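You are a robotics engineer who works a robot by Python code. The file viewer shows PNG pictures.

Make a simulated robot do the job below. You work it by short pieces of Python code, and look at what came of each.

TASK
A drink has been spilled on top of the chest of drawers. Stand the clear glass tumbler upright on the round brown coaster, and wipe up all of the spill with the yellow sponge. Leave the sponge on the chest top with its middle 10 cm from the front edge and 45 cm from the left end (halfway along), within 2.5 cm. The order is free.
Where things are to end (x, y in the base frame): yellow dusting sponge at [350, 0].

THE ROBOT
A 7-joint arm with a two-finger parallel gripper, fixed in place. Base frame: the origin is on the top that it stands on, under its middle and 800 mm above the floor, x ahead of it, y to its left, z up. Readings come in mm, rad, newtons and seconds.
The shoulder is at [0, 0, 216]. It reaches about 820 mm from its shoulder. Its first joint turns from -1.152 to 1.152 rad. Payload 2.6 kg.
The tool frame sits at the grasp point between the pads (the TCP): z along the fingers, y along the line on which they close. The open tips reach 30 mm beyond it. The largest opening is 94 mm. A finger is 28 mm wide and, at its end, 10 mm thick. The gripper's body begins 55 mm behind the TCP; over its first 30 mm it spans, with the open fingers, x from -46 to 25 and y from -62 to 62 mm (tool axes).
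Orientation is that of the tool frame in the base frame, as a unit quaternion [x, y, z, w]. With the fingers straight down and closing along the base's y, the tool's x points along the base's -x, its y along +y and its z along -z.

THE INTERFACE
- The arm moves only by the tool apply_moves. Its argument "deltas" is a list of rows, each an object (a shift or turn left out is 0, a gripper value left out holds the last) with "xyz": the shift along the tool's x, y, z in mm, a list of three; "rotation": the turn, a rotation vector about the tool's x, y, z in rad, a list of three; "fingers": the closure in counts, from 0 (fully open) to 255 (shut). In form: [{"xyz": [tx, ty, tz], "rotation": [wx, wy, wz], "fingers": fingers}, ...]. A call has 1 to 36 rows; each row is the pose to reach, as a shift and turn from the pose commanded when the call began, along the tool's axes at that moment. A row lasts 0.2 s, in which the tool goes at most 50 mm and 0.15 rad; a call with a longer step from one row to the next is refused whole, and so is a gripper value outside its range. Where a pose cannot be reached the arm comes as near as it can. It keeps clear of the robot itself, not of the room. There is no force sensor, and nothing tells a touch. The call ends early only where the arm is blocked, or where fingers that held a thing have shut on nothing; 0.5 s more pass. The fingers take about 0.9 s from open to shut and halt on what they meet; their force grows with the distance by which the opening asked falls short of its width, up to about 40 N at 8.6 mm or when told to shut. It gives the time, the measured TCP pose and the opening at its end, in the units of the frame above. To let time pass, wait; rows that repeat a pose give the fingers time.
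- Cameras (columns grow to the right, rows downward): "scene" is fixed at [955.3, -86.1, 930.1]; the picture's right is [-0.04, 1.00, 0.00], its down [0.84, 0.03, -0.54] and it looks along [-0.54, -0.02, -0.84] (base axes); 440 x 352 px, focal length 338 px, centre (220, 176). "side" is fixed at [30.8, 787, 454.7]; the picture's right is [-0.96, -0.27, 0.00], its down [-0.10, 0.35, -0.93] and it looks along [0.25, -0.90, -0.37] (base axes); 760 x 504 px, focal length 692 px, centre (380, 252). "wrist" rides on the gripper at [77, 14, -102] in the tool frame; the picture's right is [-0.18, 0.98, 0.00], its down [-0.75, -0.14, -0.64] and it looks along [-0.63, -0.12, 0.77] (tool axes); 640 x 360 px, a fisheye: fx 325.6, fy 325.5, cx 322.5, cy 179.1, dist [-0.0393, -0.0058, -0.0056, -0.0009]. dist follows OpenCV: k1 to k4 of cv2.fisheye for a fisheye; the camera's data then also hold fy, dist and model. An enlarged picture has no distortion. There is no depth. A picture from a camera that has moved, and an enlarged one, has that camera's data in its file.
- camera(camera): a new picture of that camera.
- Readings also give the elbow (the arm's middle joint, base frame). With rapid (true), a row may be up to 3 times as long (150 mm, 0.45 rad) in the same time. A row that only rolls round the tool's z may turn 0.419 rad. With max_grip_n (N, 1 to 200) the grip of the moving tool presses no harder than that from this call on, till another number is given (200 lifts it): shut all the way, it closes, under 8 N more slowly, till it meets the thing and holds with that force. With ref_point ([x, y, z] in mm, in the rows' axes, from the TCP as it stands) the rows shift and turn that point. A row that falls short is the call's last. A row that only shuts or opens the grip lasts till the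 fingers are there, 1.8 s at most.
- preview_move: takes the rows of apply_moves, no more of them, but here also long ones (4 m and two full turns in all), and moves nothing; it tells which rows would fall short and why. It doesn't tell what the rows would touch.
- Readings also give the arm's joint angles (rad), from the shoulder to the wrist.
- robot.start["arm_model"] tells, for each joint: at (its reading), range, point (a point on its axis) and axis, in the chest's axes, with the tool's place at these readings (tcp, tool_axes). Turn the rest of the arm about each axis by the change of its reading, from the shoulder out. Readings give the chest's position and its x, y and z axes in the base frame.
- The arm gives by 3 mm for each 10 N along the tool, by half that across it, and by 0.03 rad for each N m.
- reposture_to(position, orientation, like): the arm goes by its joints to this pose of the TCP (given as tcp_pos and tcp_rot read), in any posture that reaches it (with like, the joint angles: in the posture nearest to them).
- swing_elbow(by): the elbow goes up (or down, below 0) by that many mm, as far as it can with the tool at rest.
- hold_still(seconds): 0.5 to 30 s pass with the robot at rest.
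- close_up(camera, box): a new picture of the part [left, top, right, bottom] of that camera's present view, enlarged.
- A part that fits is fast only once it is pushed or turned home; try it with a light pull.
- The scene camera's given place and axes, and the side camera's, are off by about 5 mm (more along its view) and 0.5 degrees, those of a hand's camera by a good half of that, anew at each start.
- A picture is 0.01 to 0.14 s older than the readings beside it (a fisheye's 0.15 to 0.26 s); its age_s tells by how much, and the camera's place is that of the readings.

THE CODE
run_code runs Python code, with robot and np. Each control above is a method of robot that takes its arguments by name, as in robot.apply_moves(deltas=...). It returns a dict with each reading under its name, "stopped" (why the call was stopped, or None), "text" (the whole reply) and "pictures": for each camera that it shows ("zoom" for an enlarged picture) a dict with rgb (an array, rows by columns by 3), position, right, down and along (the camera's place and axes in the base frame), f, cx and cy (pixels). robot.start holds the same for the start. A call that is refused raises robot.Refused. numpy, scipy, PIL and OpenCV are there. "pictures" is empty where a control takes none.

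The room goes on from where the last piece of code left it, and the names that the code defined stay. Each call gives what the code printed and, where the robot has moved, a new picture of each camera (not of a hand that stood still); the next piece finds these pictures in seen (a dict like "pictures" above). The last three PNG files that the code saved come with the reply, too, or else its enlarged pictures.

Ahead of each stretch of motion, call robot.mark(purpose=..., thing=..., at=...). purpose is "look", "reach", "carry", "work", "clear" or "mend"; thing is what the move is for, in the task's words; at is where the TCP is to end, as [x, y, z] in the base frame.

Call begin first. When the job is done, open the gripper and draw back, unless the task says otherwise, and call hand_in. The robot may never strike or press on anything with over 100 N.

Request:
begin()

```text
The code runs in /workdir/runs/start0.
time_s: 0.0
tcp_pos: [391.7, 135.6, 290.9]
tcp_rot: [0.0, 1.0, 0.0, 0.0]
width: 94.0
joint angles: [-0.349, 0.248, -0.021, 1.473, -0.515, 1.705, -0.192]
elbow: [97.2, 34.8, 509.8]
chest position: [-0.2, -0.3, 216.7]
chest axes: [[1.0, -0.0002, 0.0], [0.0002, 1.0, 0.0], [0.0, 0.0, 1.0]]
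at 0 s; pictures: scene, wrist, side
```

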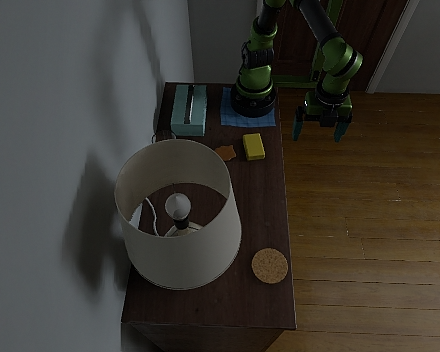

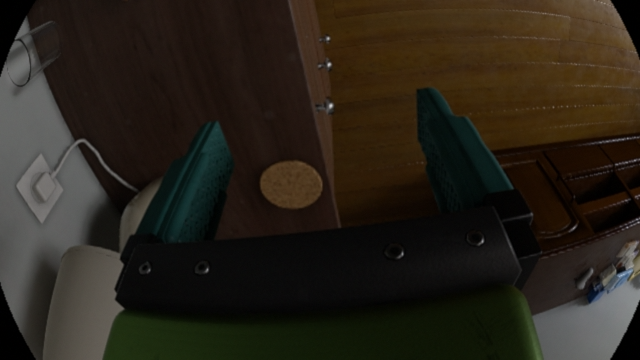

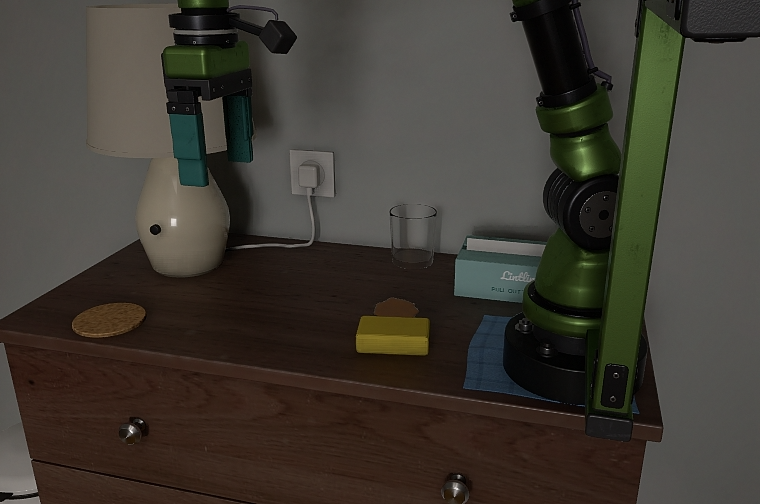

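```python
print(robot.start.keys())
print(robot.start['arm_model'])
for k,v in robot.start['pictures'].items():
    print(k,{a:b for a,b in v.items() if a!='rgb'})
from PIL import Image
def sv(p,name,g=1.0,s=1):
    a=p['rgb'].astype(float)/255
    a=np.clip(a**g,0,1)
    im=Image.fromarray((a*255).astype(np.uint8))
    if s!=1: im=im.resize((im.width*s,im.height*s),Image.LANCZOS)
    im.save(name)
z1=robot.close_up(camera='side',box=[340,180,480,370])['pictures']['zoom']
z2=robot.close_up(camera='scene',box=[140,100,280,190])['pictures']['zoom']
z3=robot.close_up(camera='scene',box=[110,60,320,340])['pictures']['zoom']
for i,z in enumerate([z1,z2,z3]):
    print(z['rgb'].shape,{a:b for a,b in z.items() if a!='rgb'})
    sv(z,f'z{i+1}.png',0.65)
```

```text
dict_keys(['stopped', 'text', 'time_s', 'tcp_pos', 'tcp_rot', 'width', 'joint angles', 'elbow', 'chest position', 'chest axes', 'pictures', 'arm_model'])
{'at': [-0.34924, 0.24801, -0.02129, 1.47341, -0.51417, 1.70449, -0.19129], 'range': [[-1.11701, 1.11701], [-1.46608, 2.05949], [-2.56563, 2.56563], [0.03491, 2.56563], [-2.86234, 2.86234], [-2.86234, 2.86234], [-3.00197, 3.00197]], 'point': [[0.0, 0.0, -116.0], [0.0, 0.0, 0.0], [21.5, 7.8, 90.2], [97.0, 34.7, 293.7], [193.8, 67.8, 306.3], [391.1, 134.9, 274.7], [391.1, 134.9, 209.7]], 'axis': [[0.0, 0.0, -1.0], [-0.3422, 0.9396, 0.0], [0.2307, 0.084, 0.9694], [-0.3228, 0.9464, -0.0052], [0.936, 0.3184, -0.1501], [0.165, 0.8501, -0.5001], [0.0001, 0.0001, -1.0]], 'slides': [False, False, False, False, False, False, False], 'tcp': [391.1, 134.9, 74.7], 'tool_axes': [[-1.0, 0.0003, -0.0001], [0.0003, 1.0, 0.0001], [0.0001, 0.0001, -1.0]]}
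scene {'position': array([955.3, -86.1, 930.1]), 'right': array([-0.036 ,  0.9994,  0.    ]), 'down': array([ 0.8381,  0.0302, -0.5447]), 'along': array([-0.5444, -0.0196, -0.8386]), 'f': 337.6, 'cx': 220.0, 'cy': 176.0, 'age_s': 0.048}
wrist {'position': array([313.7, 147.8, 392.6]), 'right': array([ 1.848e-01,  9.828e-01, -1.000e-04]), 'down': array([ 0.7533, -0.1416,  0.6422]), 'along': array([ 0.6311, -0.1187, -0.7666]), 'f': 325.6, 'cx': 322.5, 'cy': 179.1, 'fy': 325.5, 'dist': array([-0.0393, -0.0058, -0.0056, -0.0009]), 'model': 'fisheye', 'age_s': 0.226}
side {'position': array([ 30.8, 787. , 454.7]), 'right': array([-0.9621, -0.2727,  0.    ]), 'down': array([-0.0998,  0.3521, -0.9306]), 'along': array([ 0.2538, -0.8953, -0.366 ]), 'f': 692.4, 'cx': 380.0, 'cy': 252.0, 'age_s': 0.026}
(504, 760, 3) {'position': array([ 30.8, 787. , 454.7]), 'right': array([-0.9621, -0.2727,  0.    ]), 'down': array([-0.0998,  0.3521, -0.9306]), 'along': array([ 0.2538, -0.8953, -0.366 ]), 'f': 1836.6, 'cx': 300.4, 'cy': 191.0, 'age_s': 0.026}
(352, 440, 3) {'position': array([955.3, -86.1, 930.1]), 'right': array([-0.036 ,  0.9994,  0.    ]), 'down': array([ 0.8381,  0.0302, -0.5447]), 'along': array([-0.5444, -0.0196, -0.8386]), 'f': 1060.9, 'cx': 251.4, 'cy': 273.4, 'age_s': 0.048}
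(352, 440, 3) {'position': array([955.3, -86.1, 930.1]), 'right': array([-0.036 ,  0.9994,  0.    ]), 'down': array([ 0.8381,  0.0302, -0.5447]), 'along': array([-0.5444, -0.0196, -0.8386]), 'f': 424.4, 'cx': 226.3, 'cy': 145.8, 'age_s': 0.048}
at 0 s; pictures: z1.png, z2.png, z3.png
```

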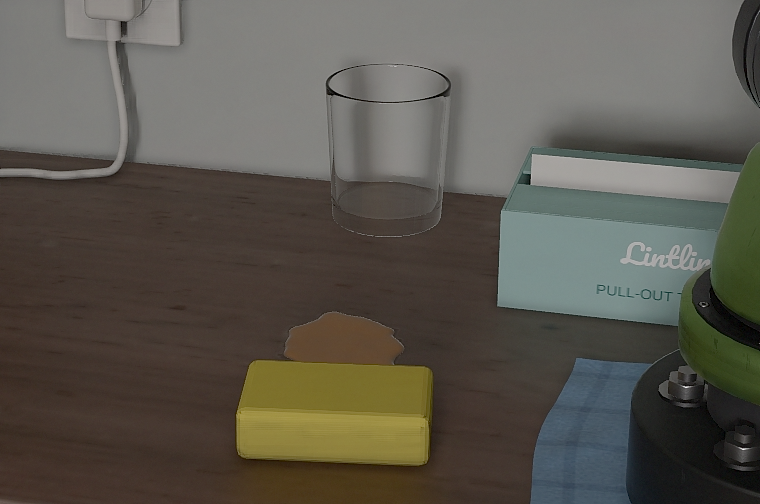

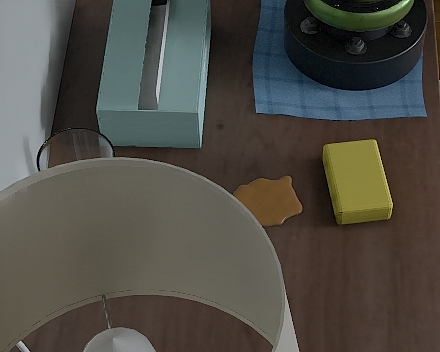

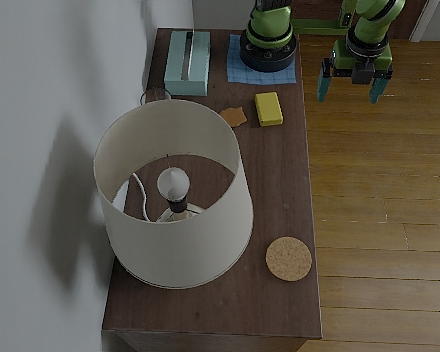

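```python
import cv2
from scipy.spatial.transform import Rotation as R
def ray(c,u,v):
    if c.get('model')=='fisheye':
        K=np.array([[c['f'],0,c['cx']],[0,c['fy'],c['cy']],[0,0,1]])
        p=cv2.fisheye.undistortPoints(np.array([[[u,v]]],float),K,np.array(c['dist']))[0,0]
        x,y=p
    else:
        x=(u-c['cx'])/c['f'];y=(v-c['cy'])/c['f']
    d=np.array(c['right'])*x+np.array(c['down'])*y+np.array(c['along'])
    return np.array(c['position']),d/np.linalg.norm(d)
def onz(c,u,v,z=0):
    o,d=ray(c,u,v); return o+d*(z-o[2])/d[2]
def proj(c,P):
    P=np.atleast_2d(P)-np.array(c['position'])
    X=np.stack([P@c['right'],P@c['down'],P@c['along']],1)
    if c.get('model')=='fisheye':
        K=np.array([[c['f'],0,c['cx']],[0,c['fy'],c['cy']],[0,0,1]])
        return cv2.fisheye.projectPoints(X[None].astype(float),np.zeros(3),np.zeros(3),K,np.array(c['dist']))[0][0]
    return np.stack([c['cx']+c['f']*X[:,0]/X[:,2],c['cy']+c['f']*X[:,1]/X[:,2]],1)
def tri(*obs):
    A=np.zeros((3,3));b=np.zeros(3);rs=[]
    for c,u,v in obs:
        o,d=ray(c,u,v);M=np.eye(3)-np.outer(d,d);A+=M;b+=M@o;rs.append((o,M))
    p=np.linalg.solve(A,b)
    return p,[np.linalg.norm(M@(p-o)) for o,M in rs]
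np.set_printoptions(precision=1,suppress=True)
def cu(cam,box): return robot.close_up(camera=cam,box=box)['pictures']['zoom']
g1=cu('side',[350,194,477,278]); sv(g1,'g1.png',0.65,2)
s1=cu('side',[330,284,457,368]); sv(s1,'s1.png',0.65,2)
s2=cu('scene',[204,120,277,178]); sv(s2,'s2.png',0.65,3)
```

```text
at 0 s; pictures: g1.png, s1.png, s2.png
```

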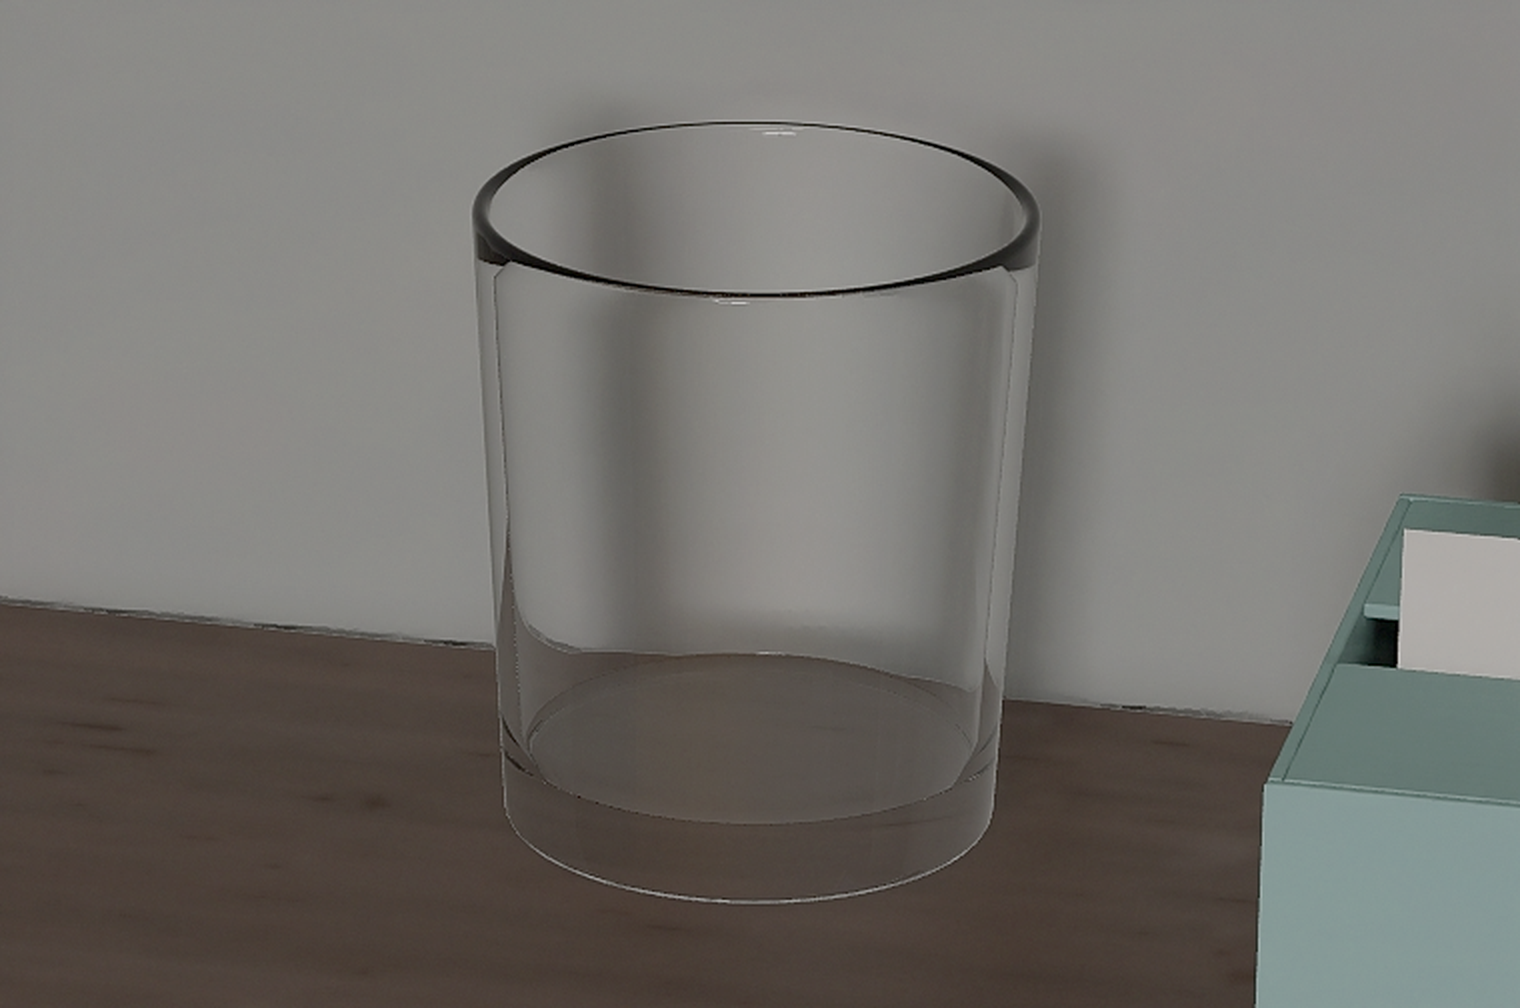

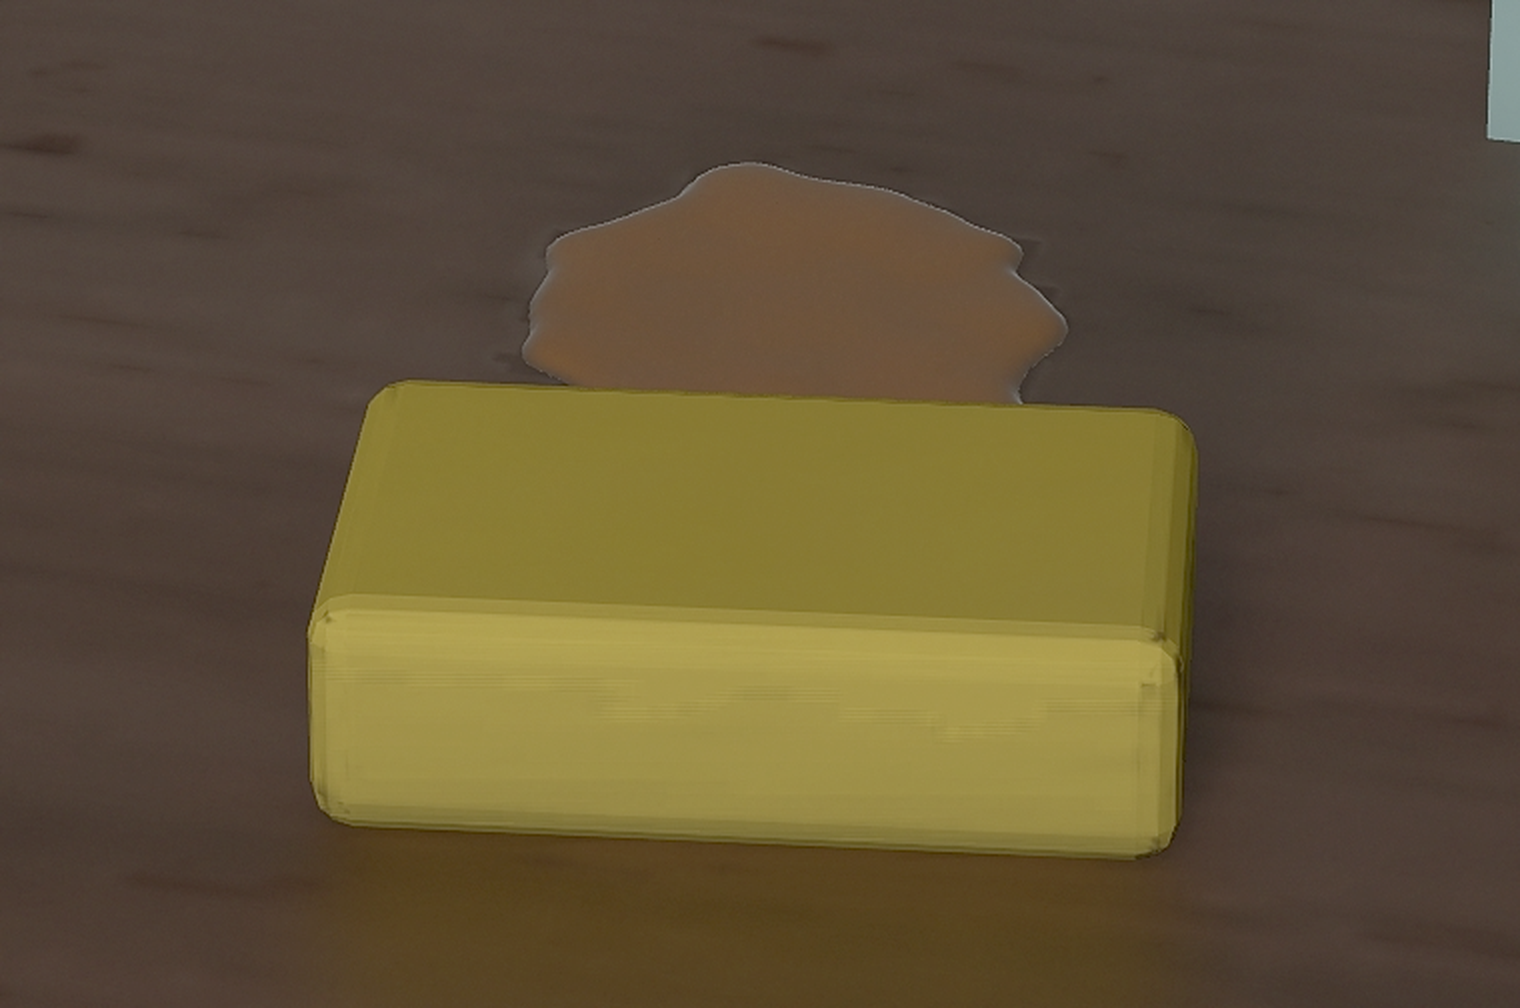

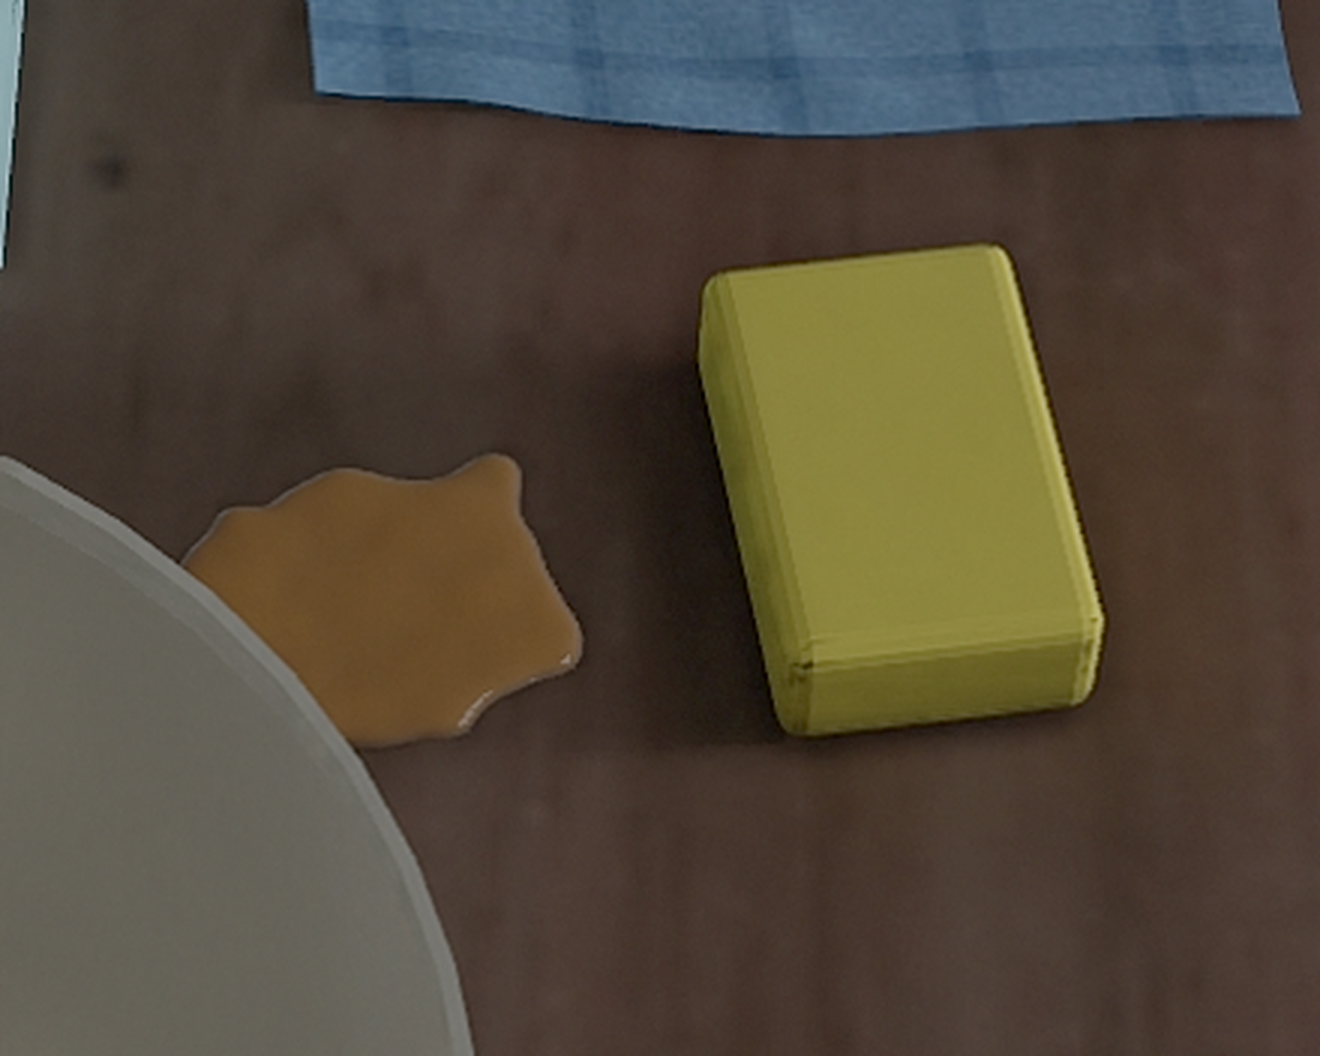

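```python
S=robot.start['pictures']
print('glass bottom front',onz(g1,750/2,905/2), 'L',onz(g1,504/2,810/2),'R',onz(g1,995/2,815/2))
print('sponge bottom front L',onz(s1,318/2,825/2),'R',onz(s1,1175/2,860/2))
print('sponge top corner (x+,y+)',tri((s1,318/2,615/2),(s2,1100/3,620/3)))
print('sponge top corner (x+,y-)',tri((s1,380/2,382/2),(s2,795/3,660/3)))
print('sponge top corner (x-,y-)',tri((s1,1190/2,415/2),(s2,712/3,272/3)))
print('sponge top corner (x-,y+)',tri((s1,1170/2,645/2),(s2,1008/3,243/3)))
print('sponge bottom scene',onz(s2,785/3,740/3),onz(s2,1092/3,703/3))
print('spill side')
for u,v in [(522,350),(530,310),(548,245),(680,195),(750,163),(900,192),(1020,245),(1068,325),(1022,400)]: print(onz(s1,u/2,v/2))
print('spill scene')
for u,v in [(183,560),(228,510),(340,468),(430,480),(500,453),(520,470),(583,650),(470,733),(365,747)]: print(onz(s2,u/3,v/3))
print('cloth corners',onz(s2,316/3,92/3),onz(s2,1300/3,114/3),onz(S['side'],484,315),onz(S['side'],463.5,389))
c1=cu('scene',[232,236,305,294]); sv(c1,'c1.png',0.65,3)
c2=cu('side',[45,278,172,362]); sv(c2,'c2.png',0.65,2)
g2=cu('scene',[130,110,203,168]); sv(g2,'g2.png',0.65,3)
```

```text
glass bottom front [ 271.1 -262.7    0. ] L [ 313.5 -287.4    0. ] R [ 244.7 -304.9    0. ]
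sponge bottom front L [277.3  30.1   0. ] R [185.4  12.    0. ]
sponge top corner (x+,y+) (array([276.1,  37.8,  28.9]), [np.float64(1.8950202683445456), np.float64(1.8950202683445405)])
sponge top corner (x+,y-) (array([286.6, -18.3,  28.1]), [np.float64(1.9470437888245424), np.float64(1.9470437888245624)])
sponge top corner (x-,y-) (array([195.7, -33.3,  29.1]), [np.float64(1.9068849490248325), np.float64(1.906884949024838)])
sponge top corner (x-,y+) (array([186.6,  23.1,  30.2]), [np.float64(2.6659982389341716), np.float64(2.665998238934303)])
sponge bottom scene [286.6 -17.3   0. ] [275.9  40.4   0. ]
spill side
[288.4 -87.3   0. ]
[290.5 -98.1   0. ]
[ 293.5 -116.4   -0. ]
[ 281.4 -135.     0. ]
[ 275.2 -146.7    0. ]
[ 254.6 -143.5    0. ]
[ 236.4 -132.6    0. ]
[ 225.6 -112.2    0. ]
[226.4 -90.8   0. ]
spill scene
[ 248.4 -131.8    0. ]
[ 236.1 -123.8    0. ]
[ 225.1 -102.6    0. ]
[227.4 -85.2   0. ]
[220.3 -71.8   0. ]
[224.4 -67.9   0. ]
[267.  -55.3   0. ]
[287.1 -76.3   0. ]
[291.  -95.8   0. ]
cloth corners [ 129.4 -110.4    0. ] [128.1  87.4   0. ] [ 131.9 -125.3    0. ] [128.4  77.4   0. ]
at 0 s; pictures: c1.png, c2.png, g2.png
```

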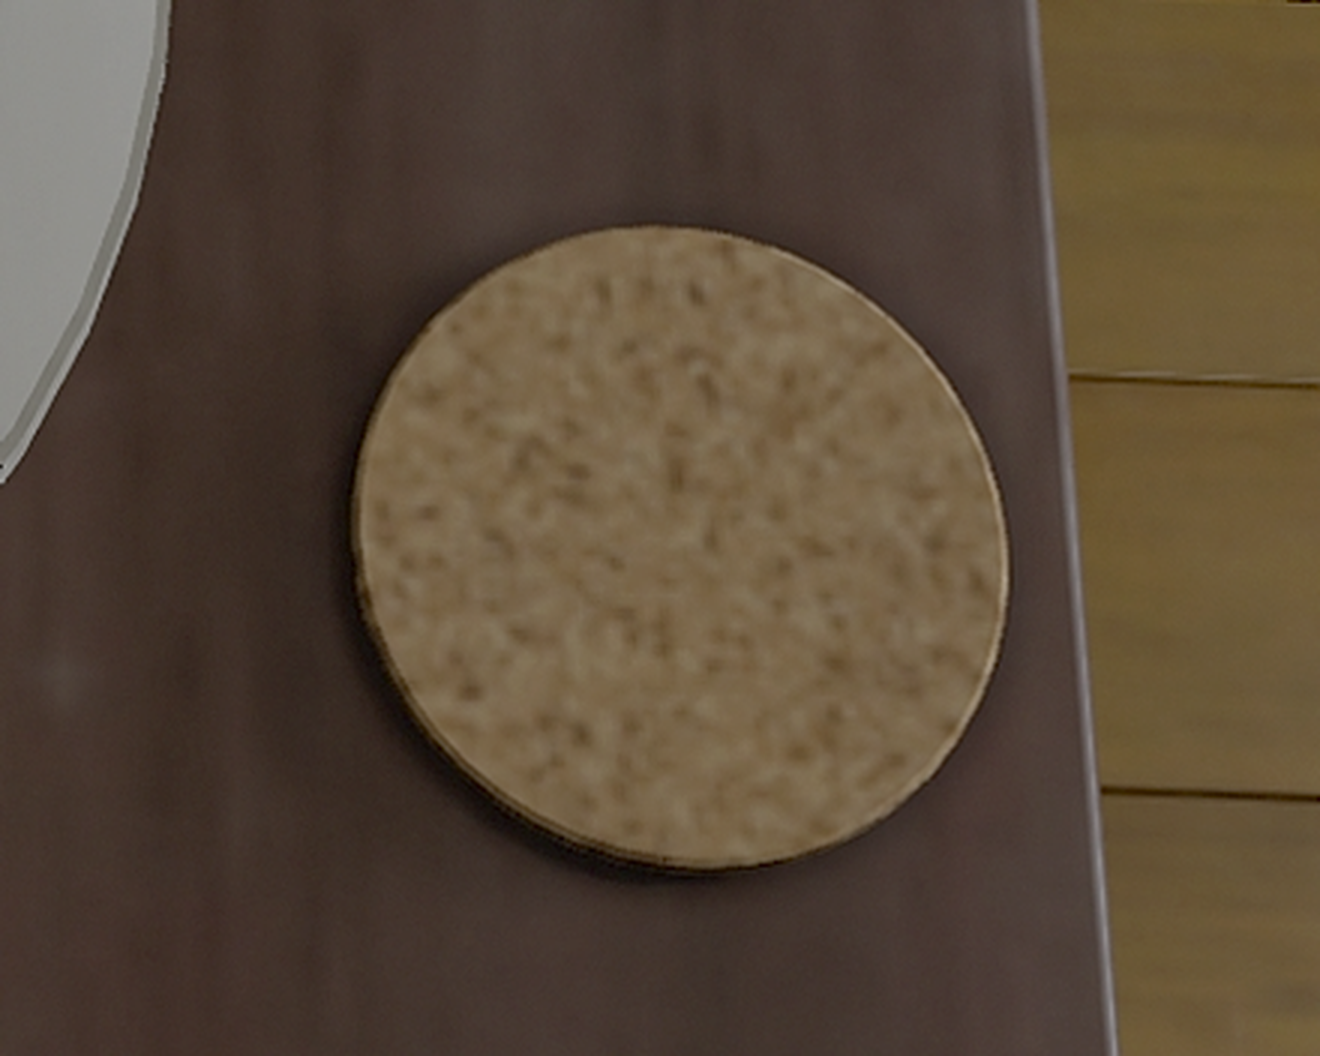

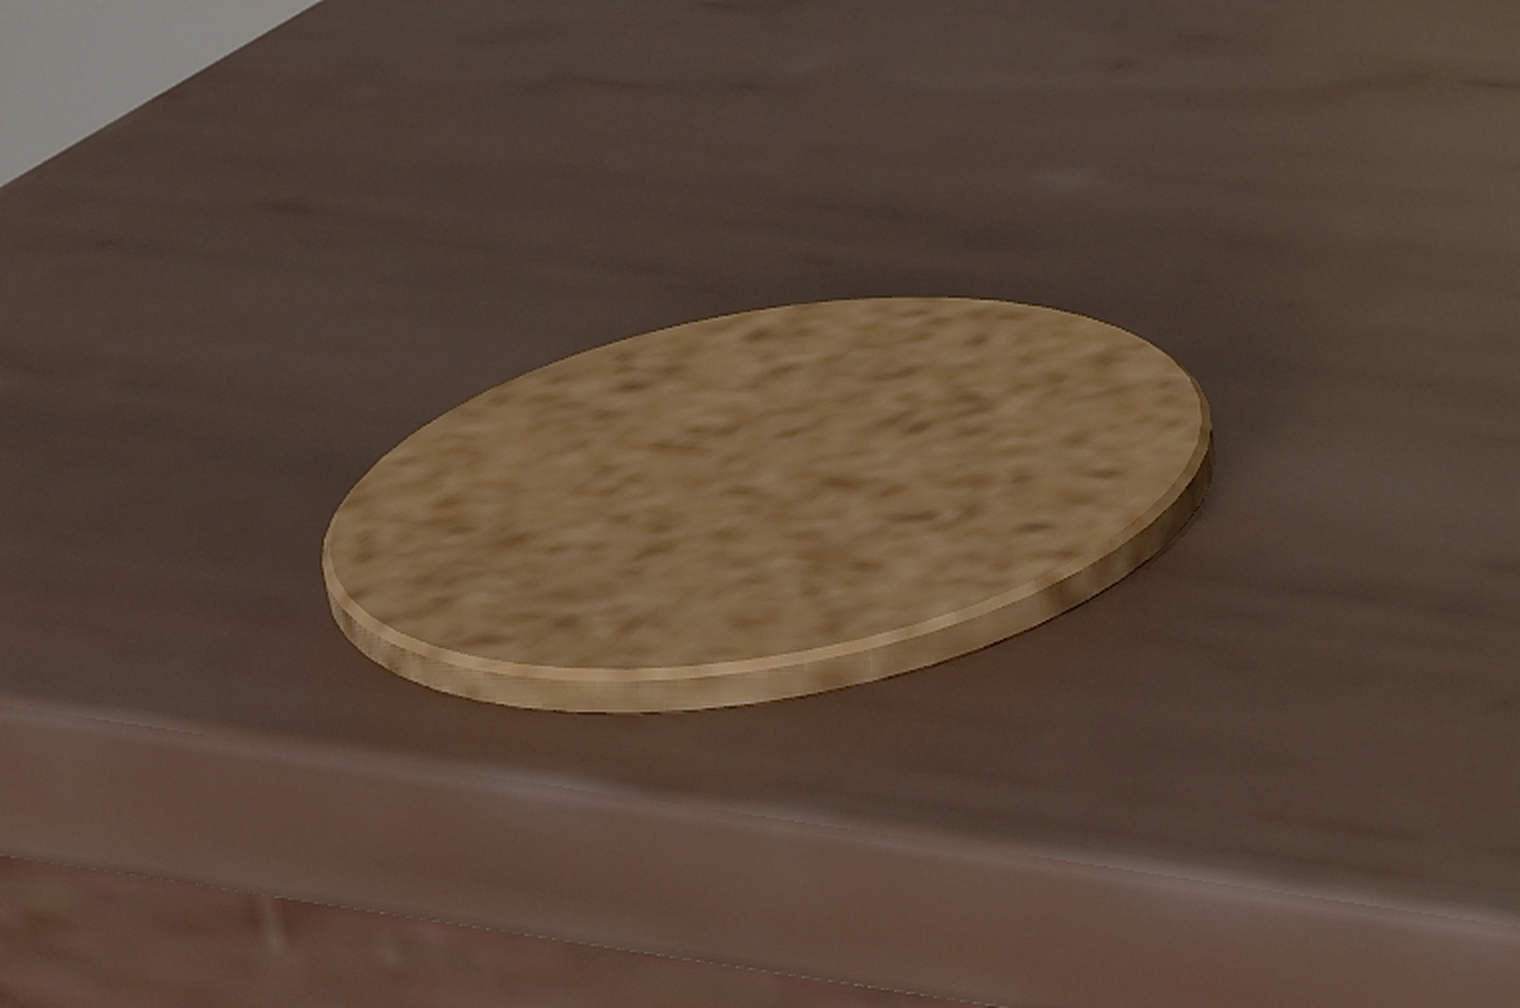

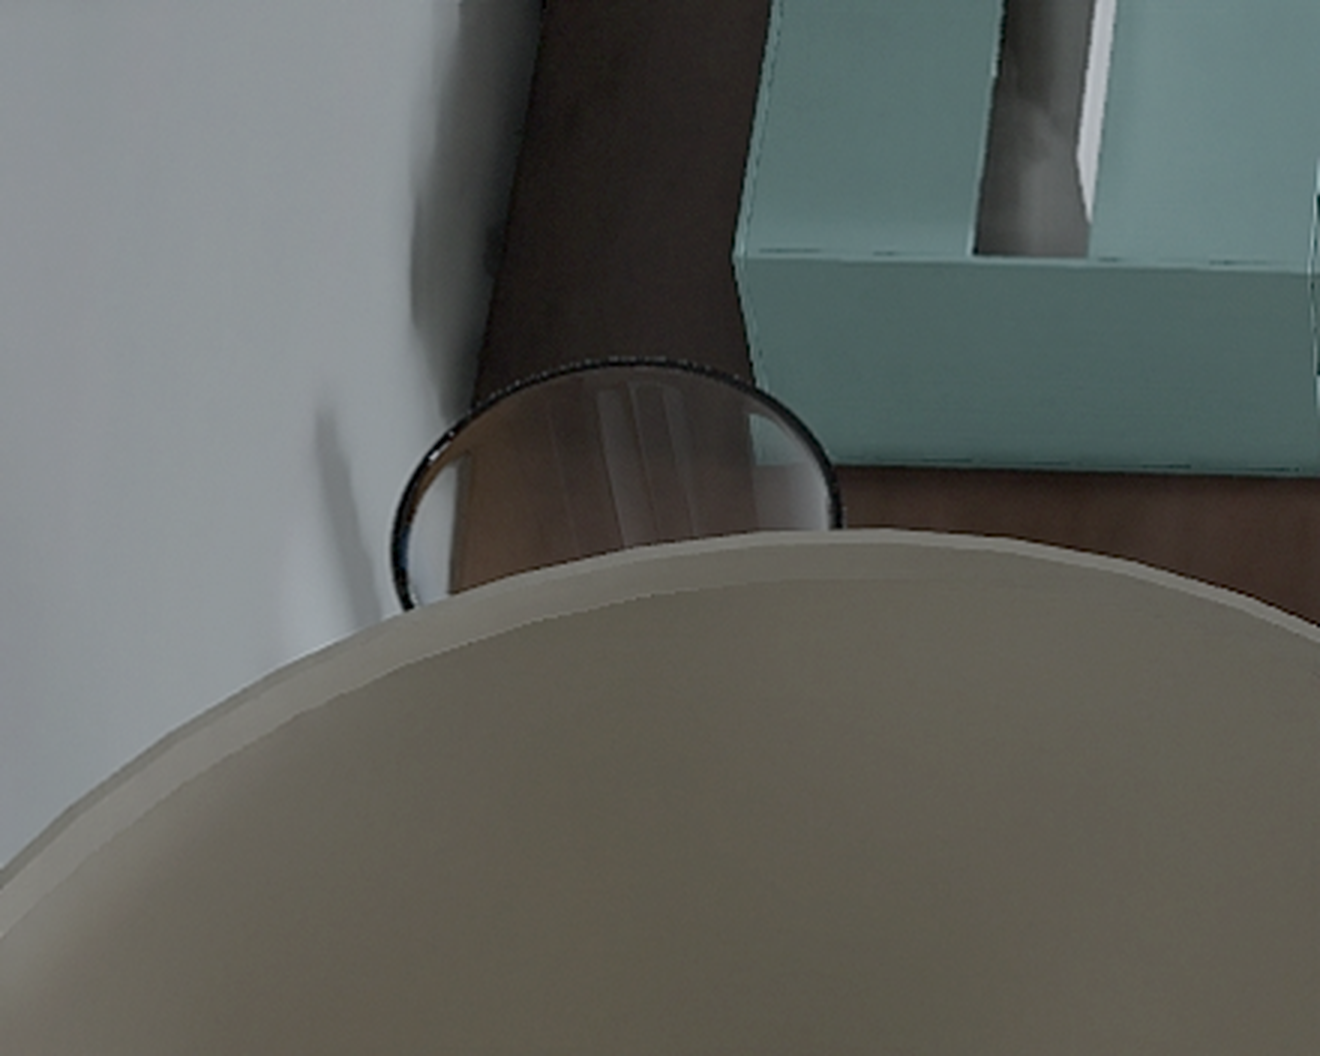

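```python
h1=cu('side',[140,100,280,193]); sv(h1,'h1.png',0.65,2)
h2=cu('scene',[284,92,357,150]); sv(h2,'h2.png',0.65,3)
w1=cu('wrist',[0,0,160,100]); sv(w1,'w1.png',0.55,2)
print({a:b for a,b in w1.items() if a!='rgb'})
```

```text
{'position': array([313.7, 147.8, 392.6]), 'right': array([ 0.2,  1. , -0. ]), 'down': array([ 0.8, -0.1,  0.6]), 'along': array([ 0.6, -0.1, -0.8]), 'f': 342.5, 'cx': 734.4, 'cy': 734.4, 'age_s': 0.226}
at 0 s; pictures: h1.png, h2.png, w1.png
```

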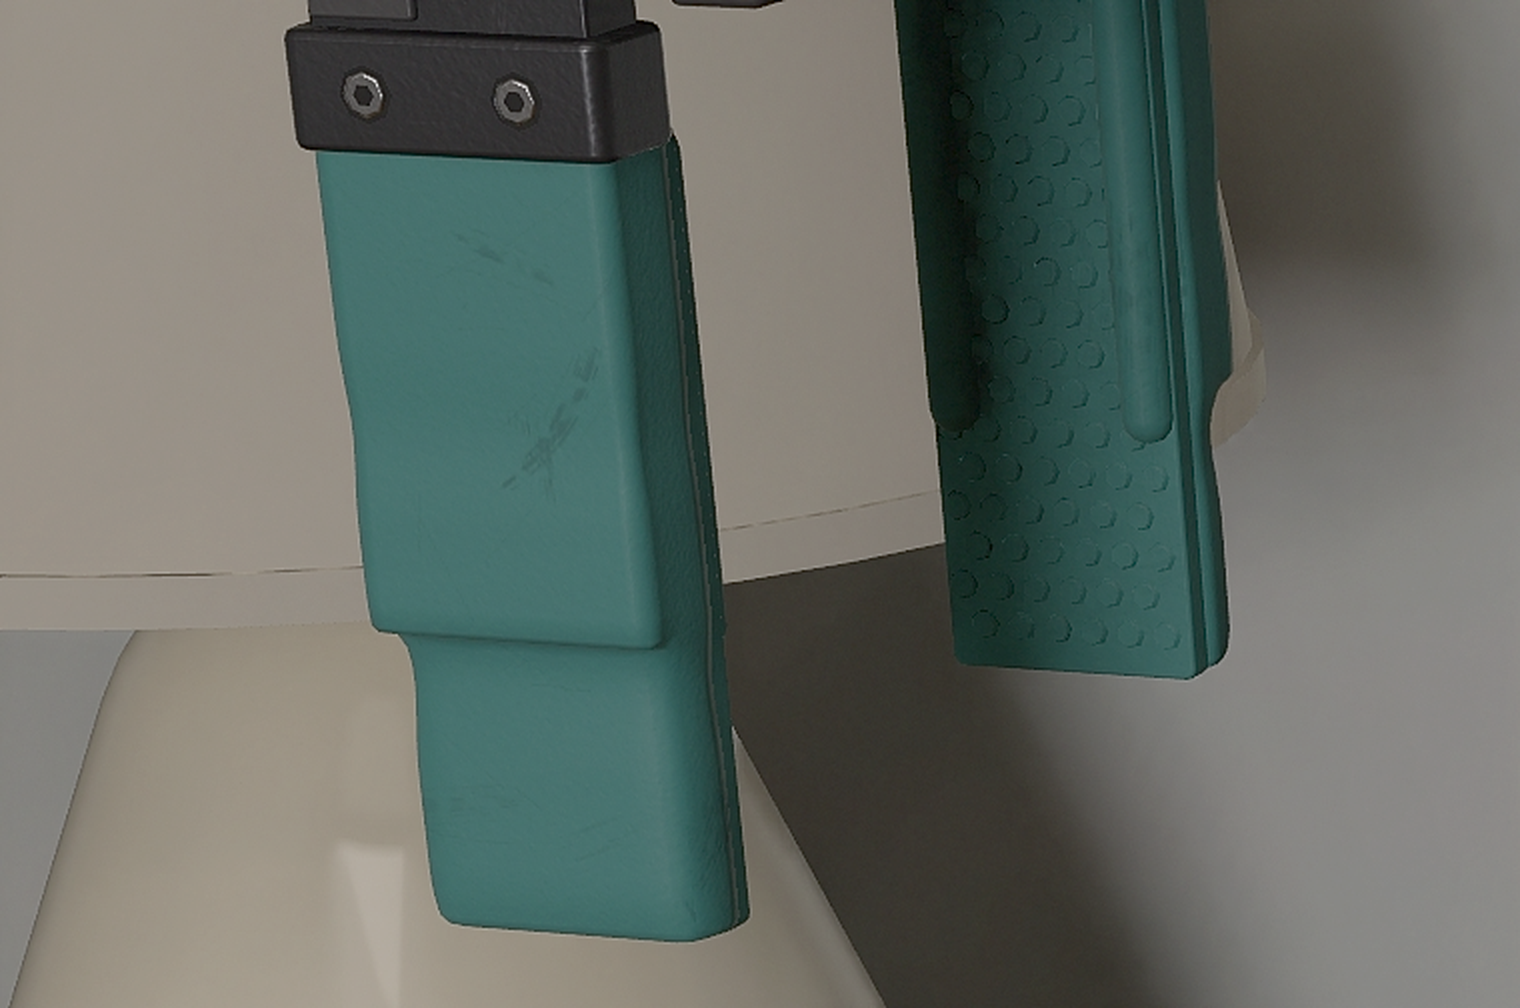

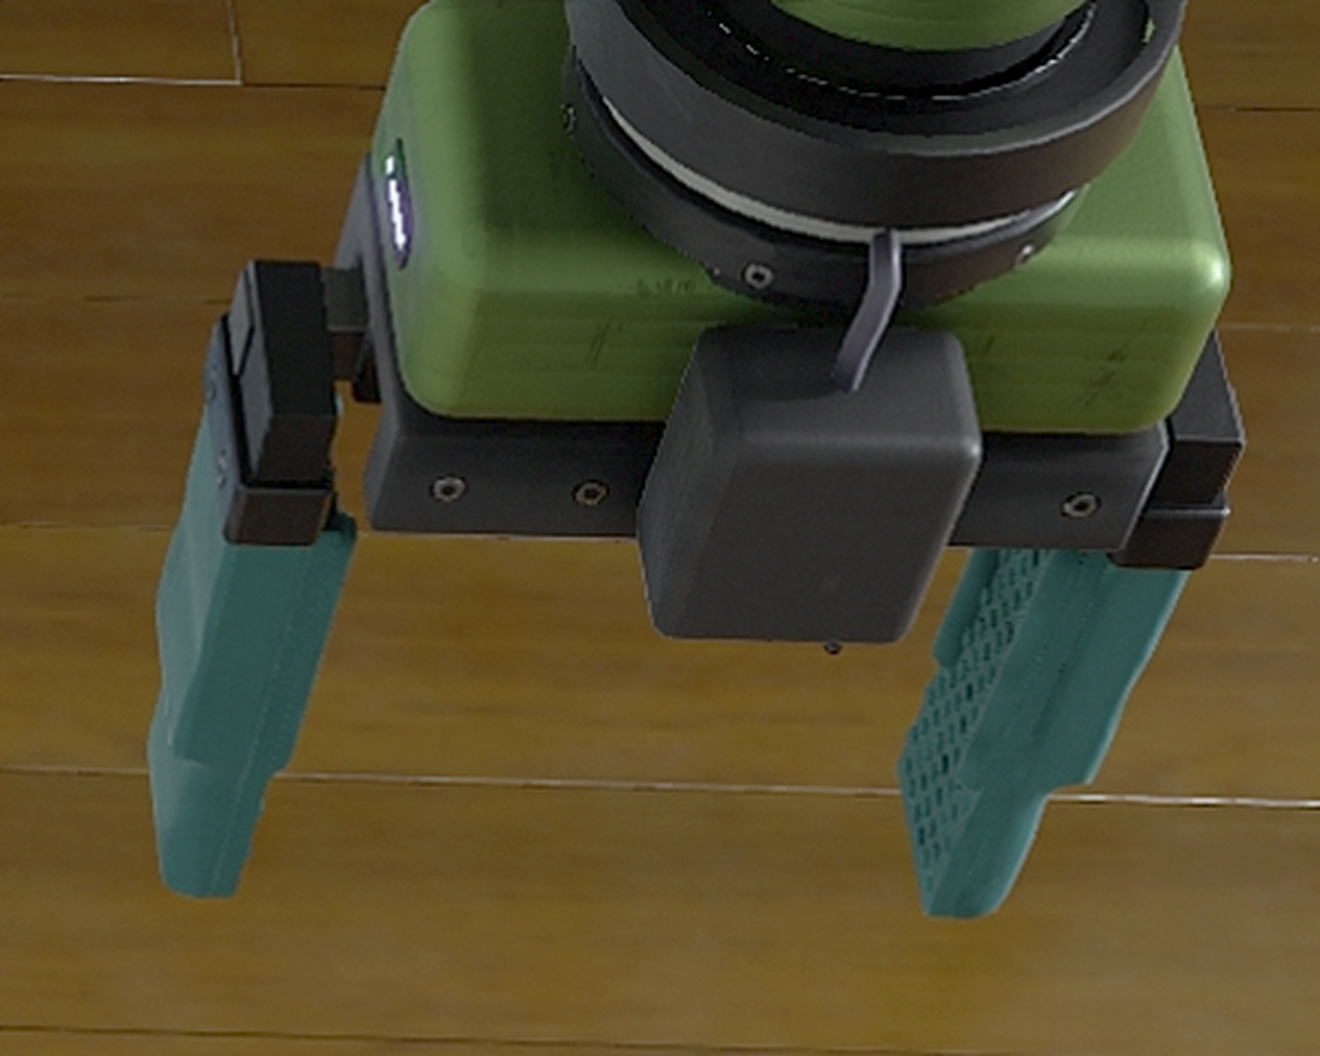

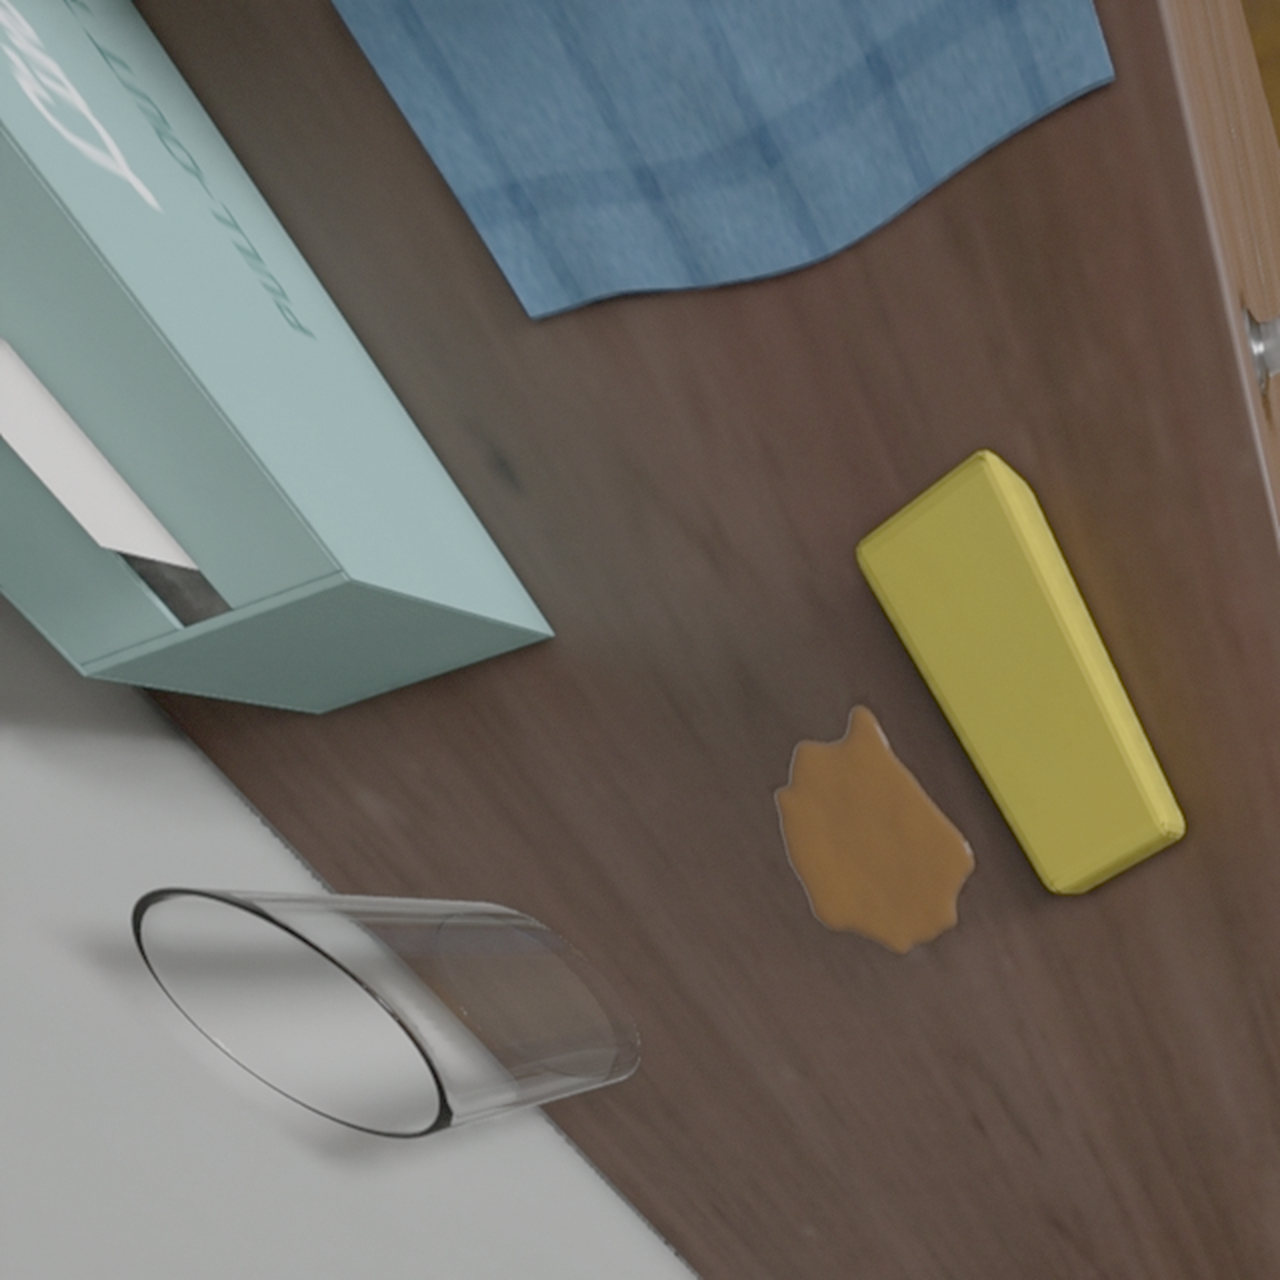

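```python
k1=cu('scene',[110,230,310,352]); sv(k1,'k1.png',0.55,3)
k2=cu('scene',[150,50,300,150]); sv(k2,'k2.png',0.55,3)
w2=cu('wrist',[220,130,380,230]); sv(w2,'w2.png',0.55,2)
```

```text
at 0 s; pictures: k1.png, k2.png, w2.png
```

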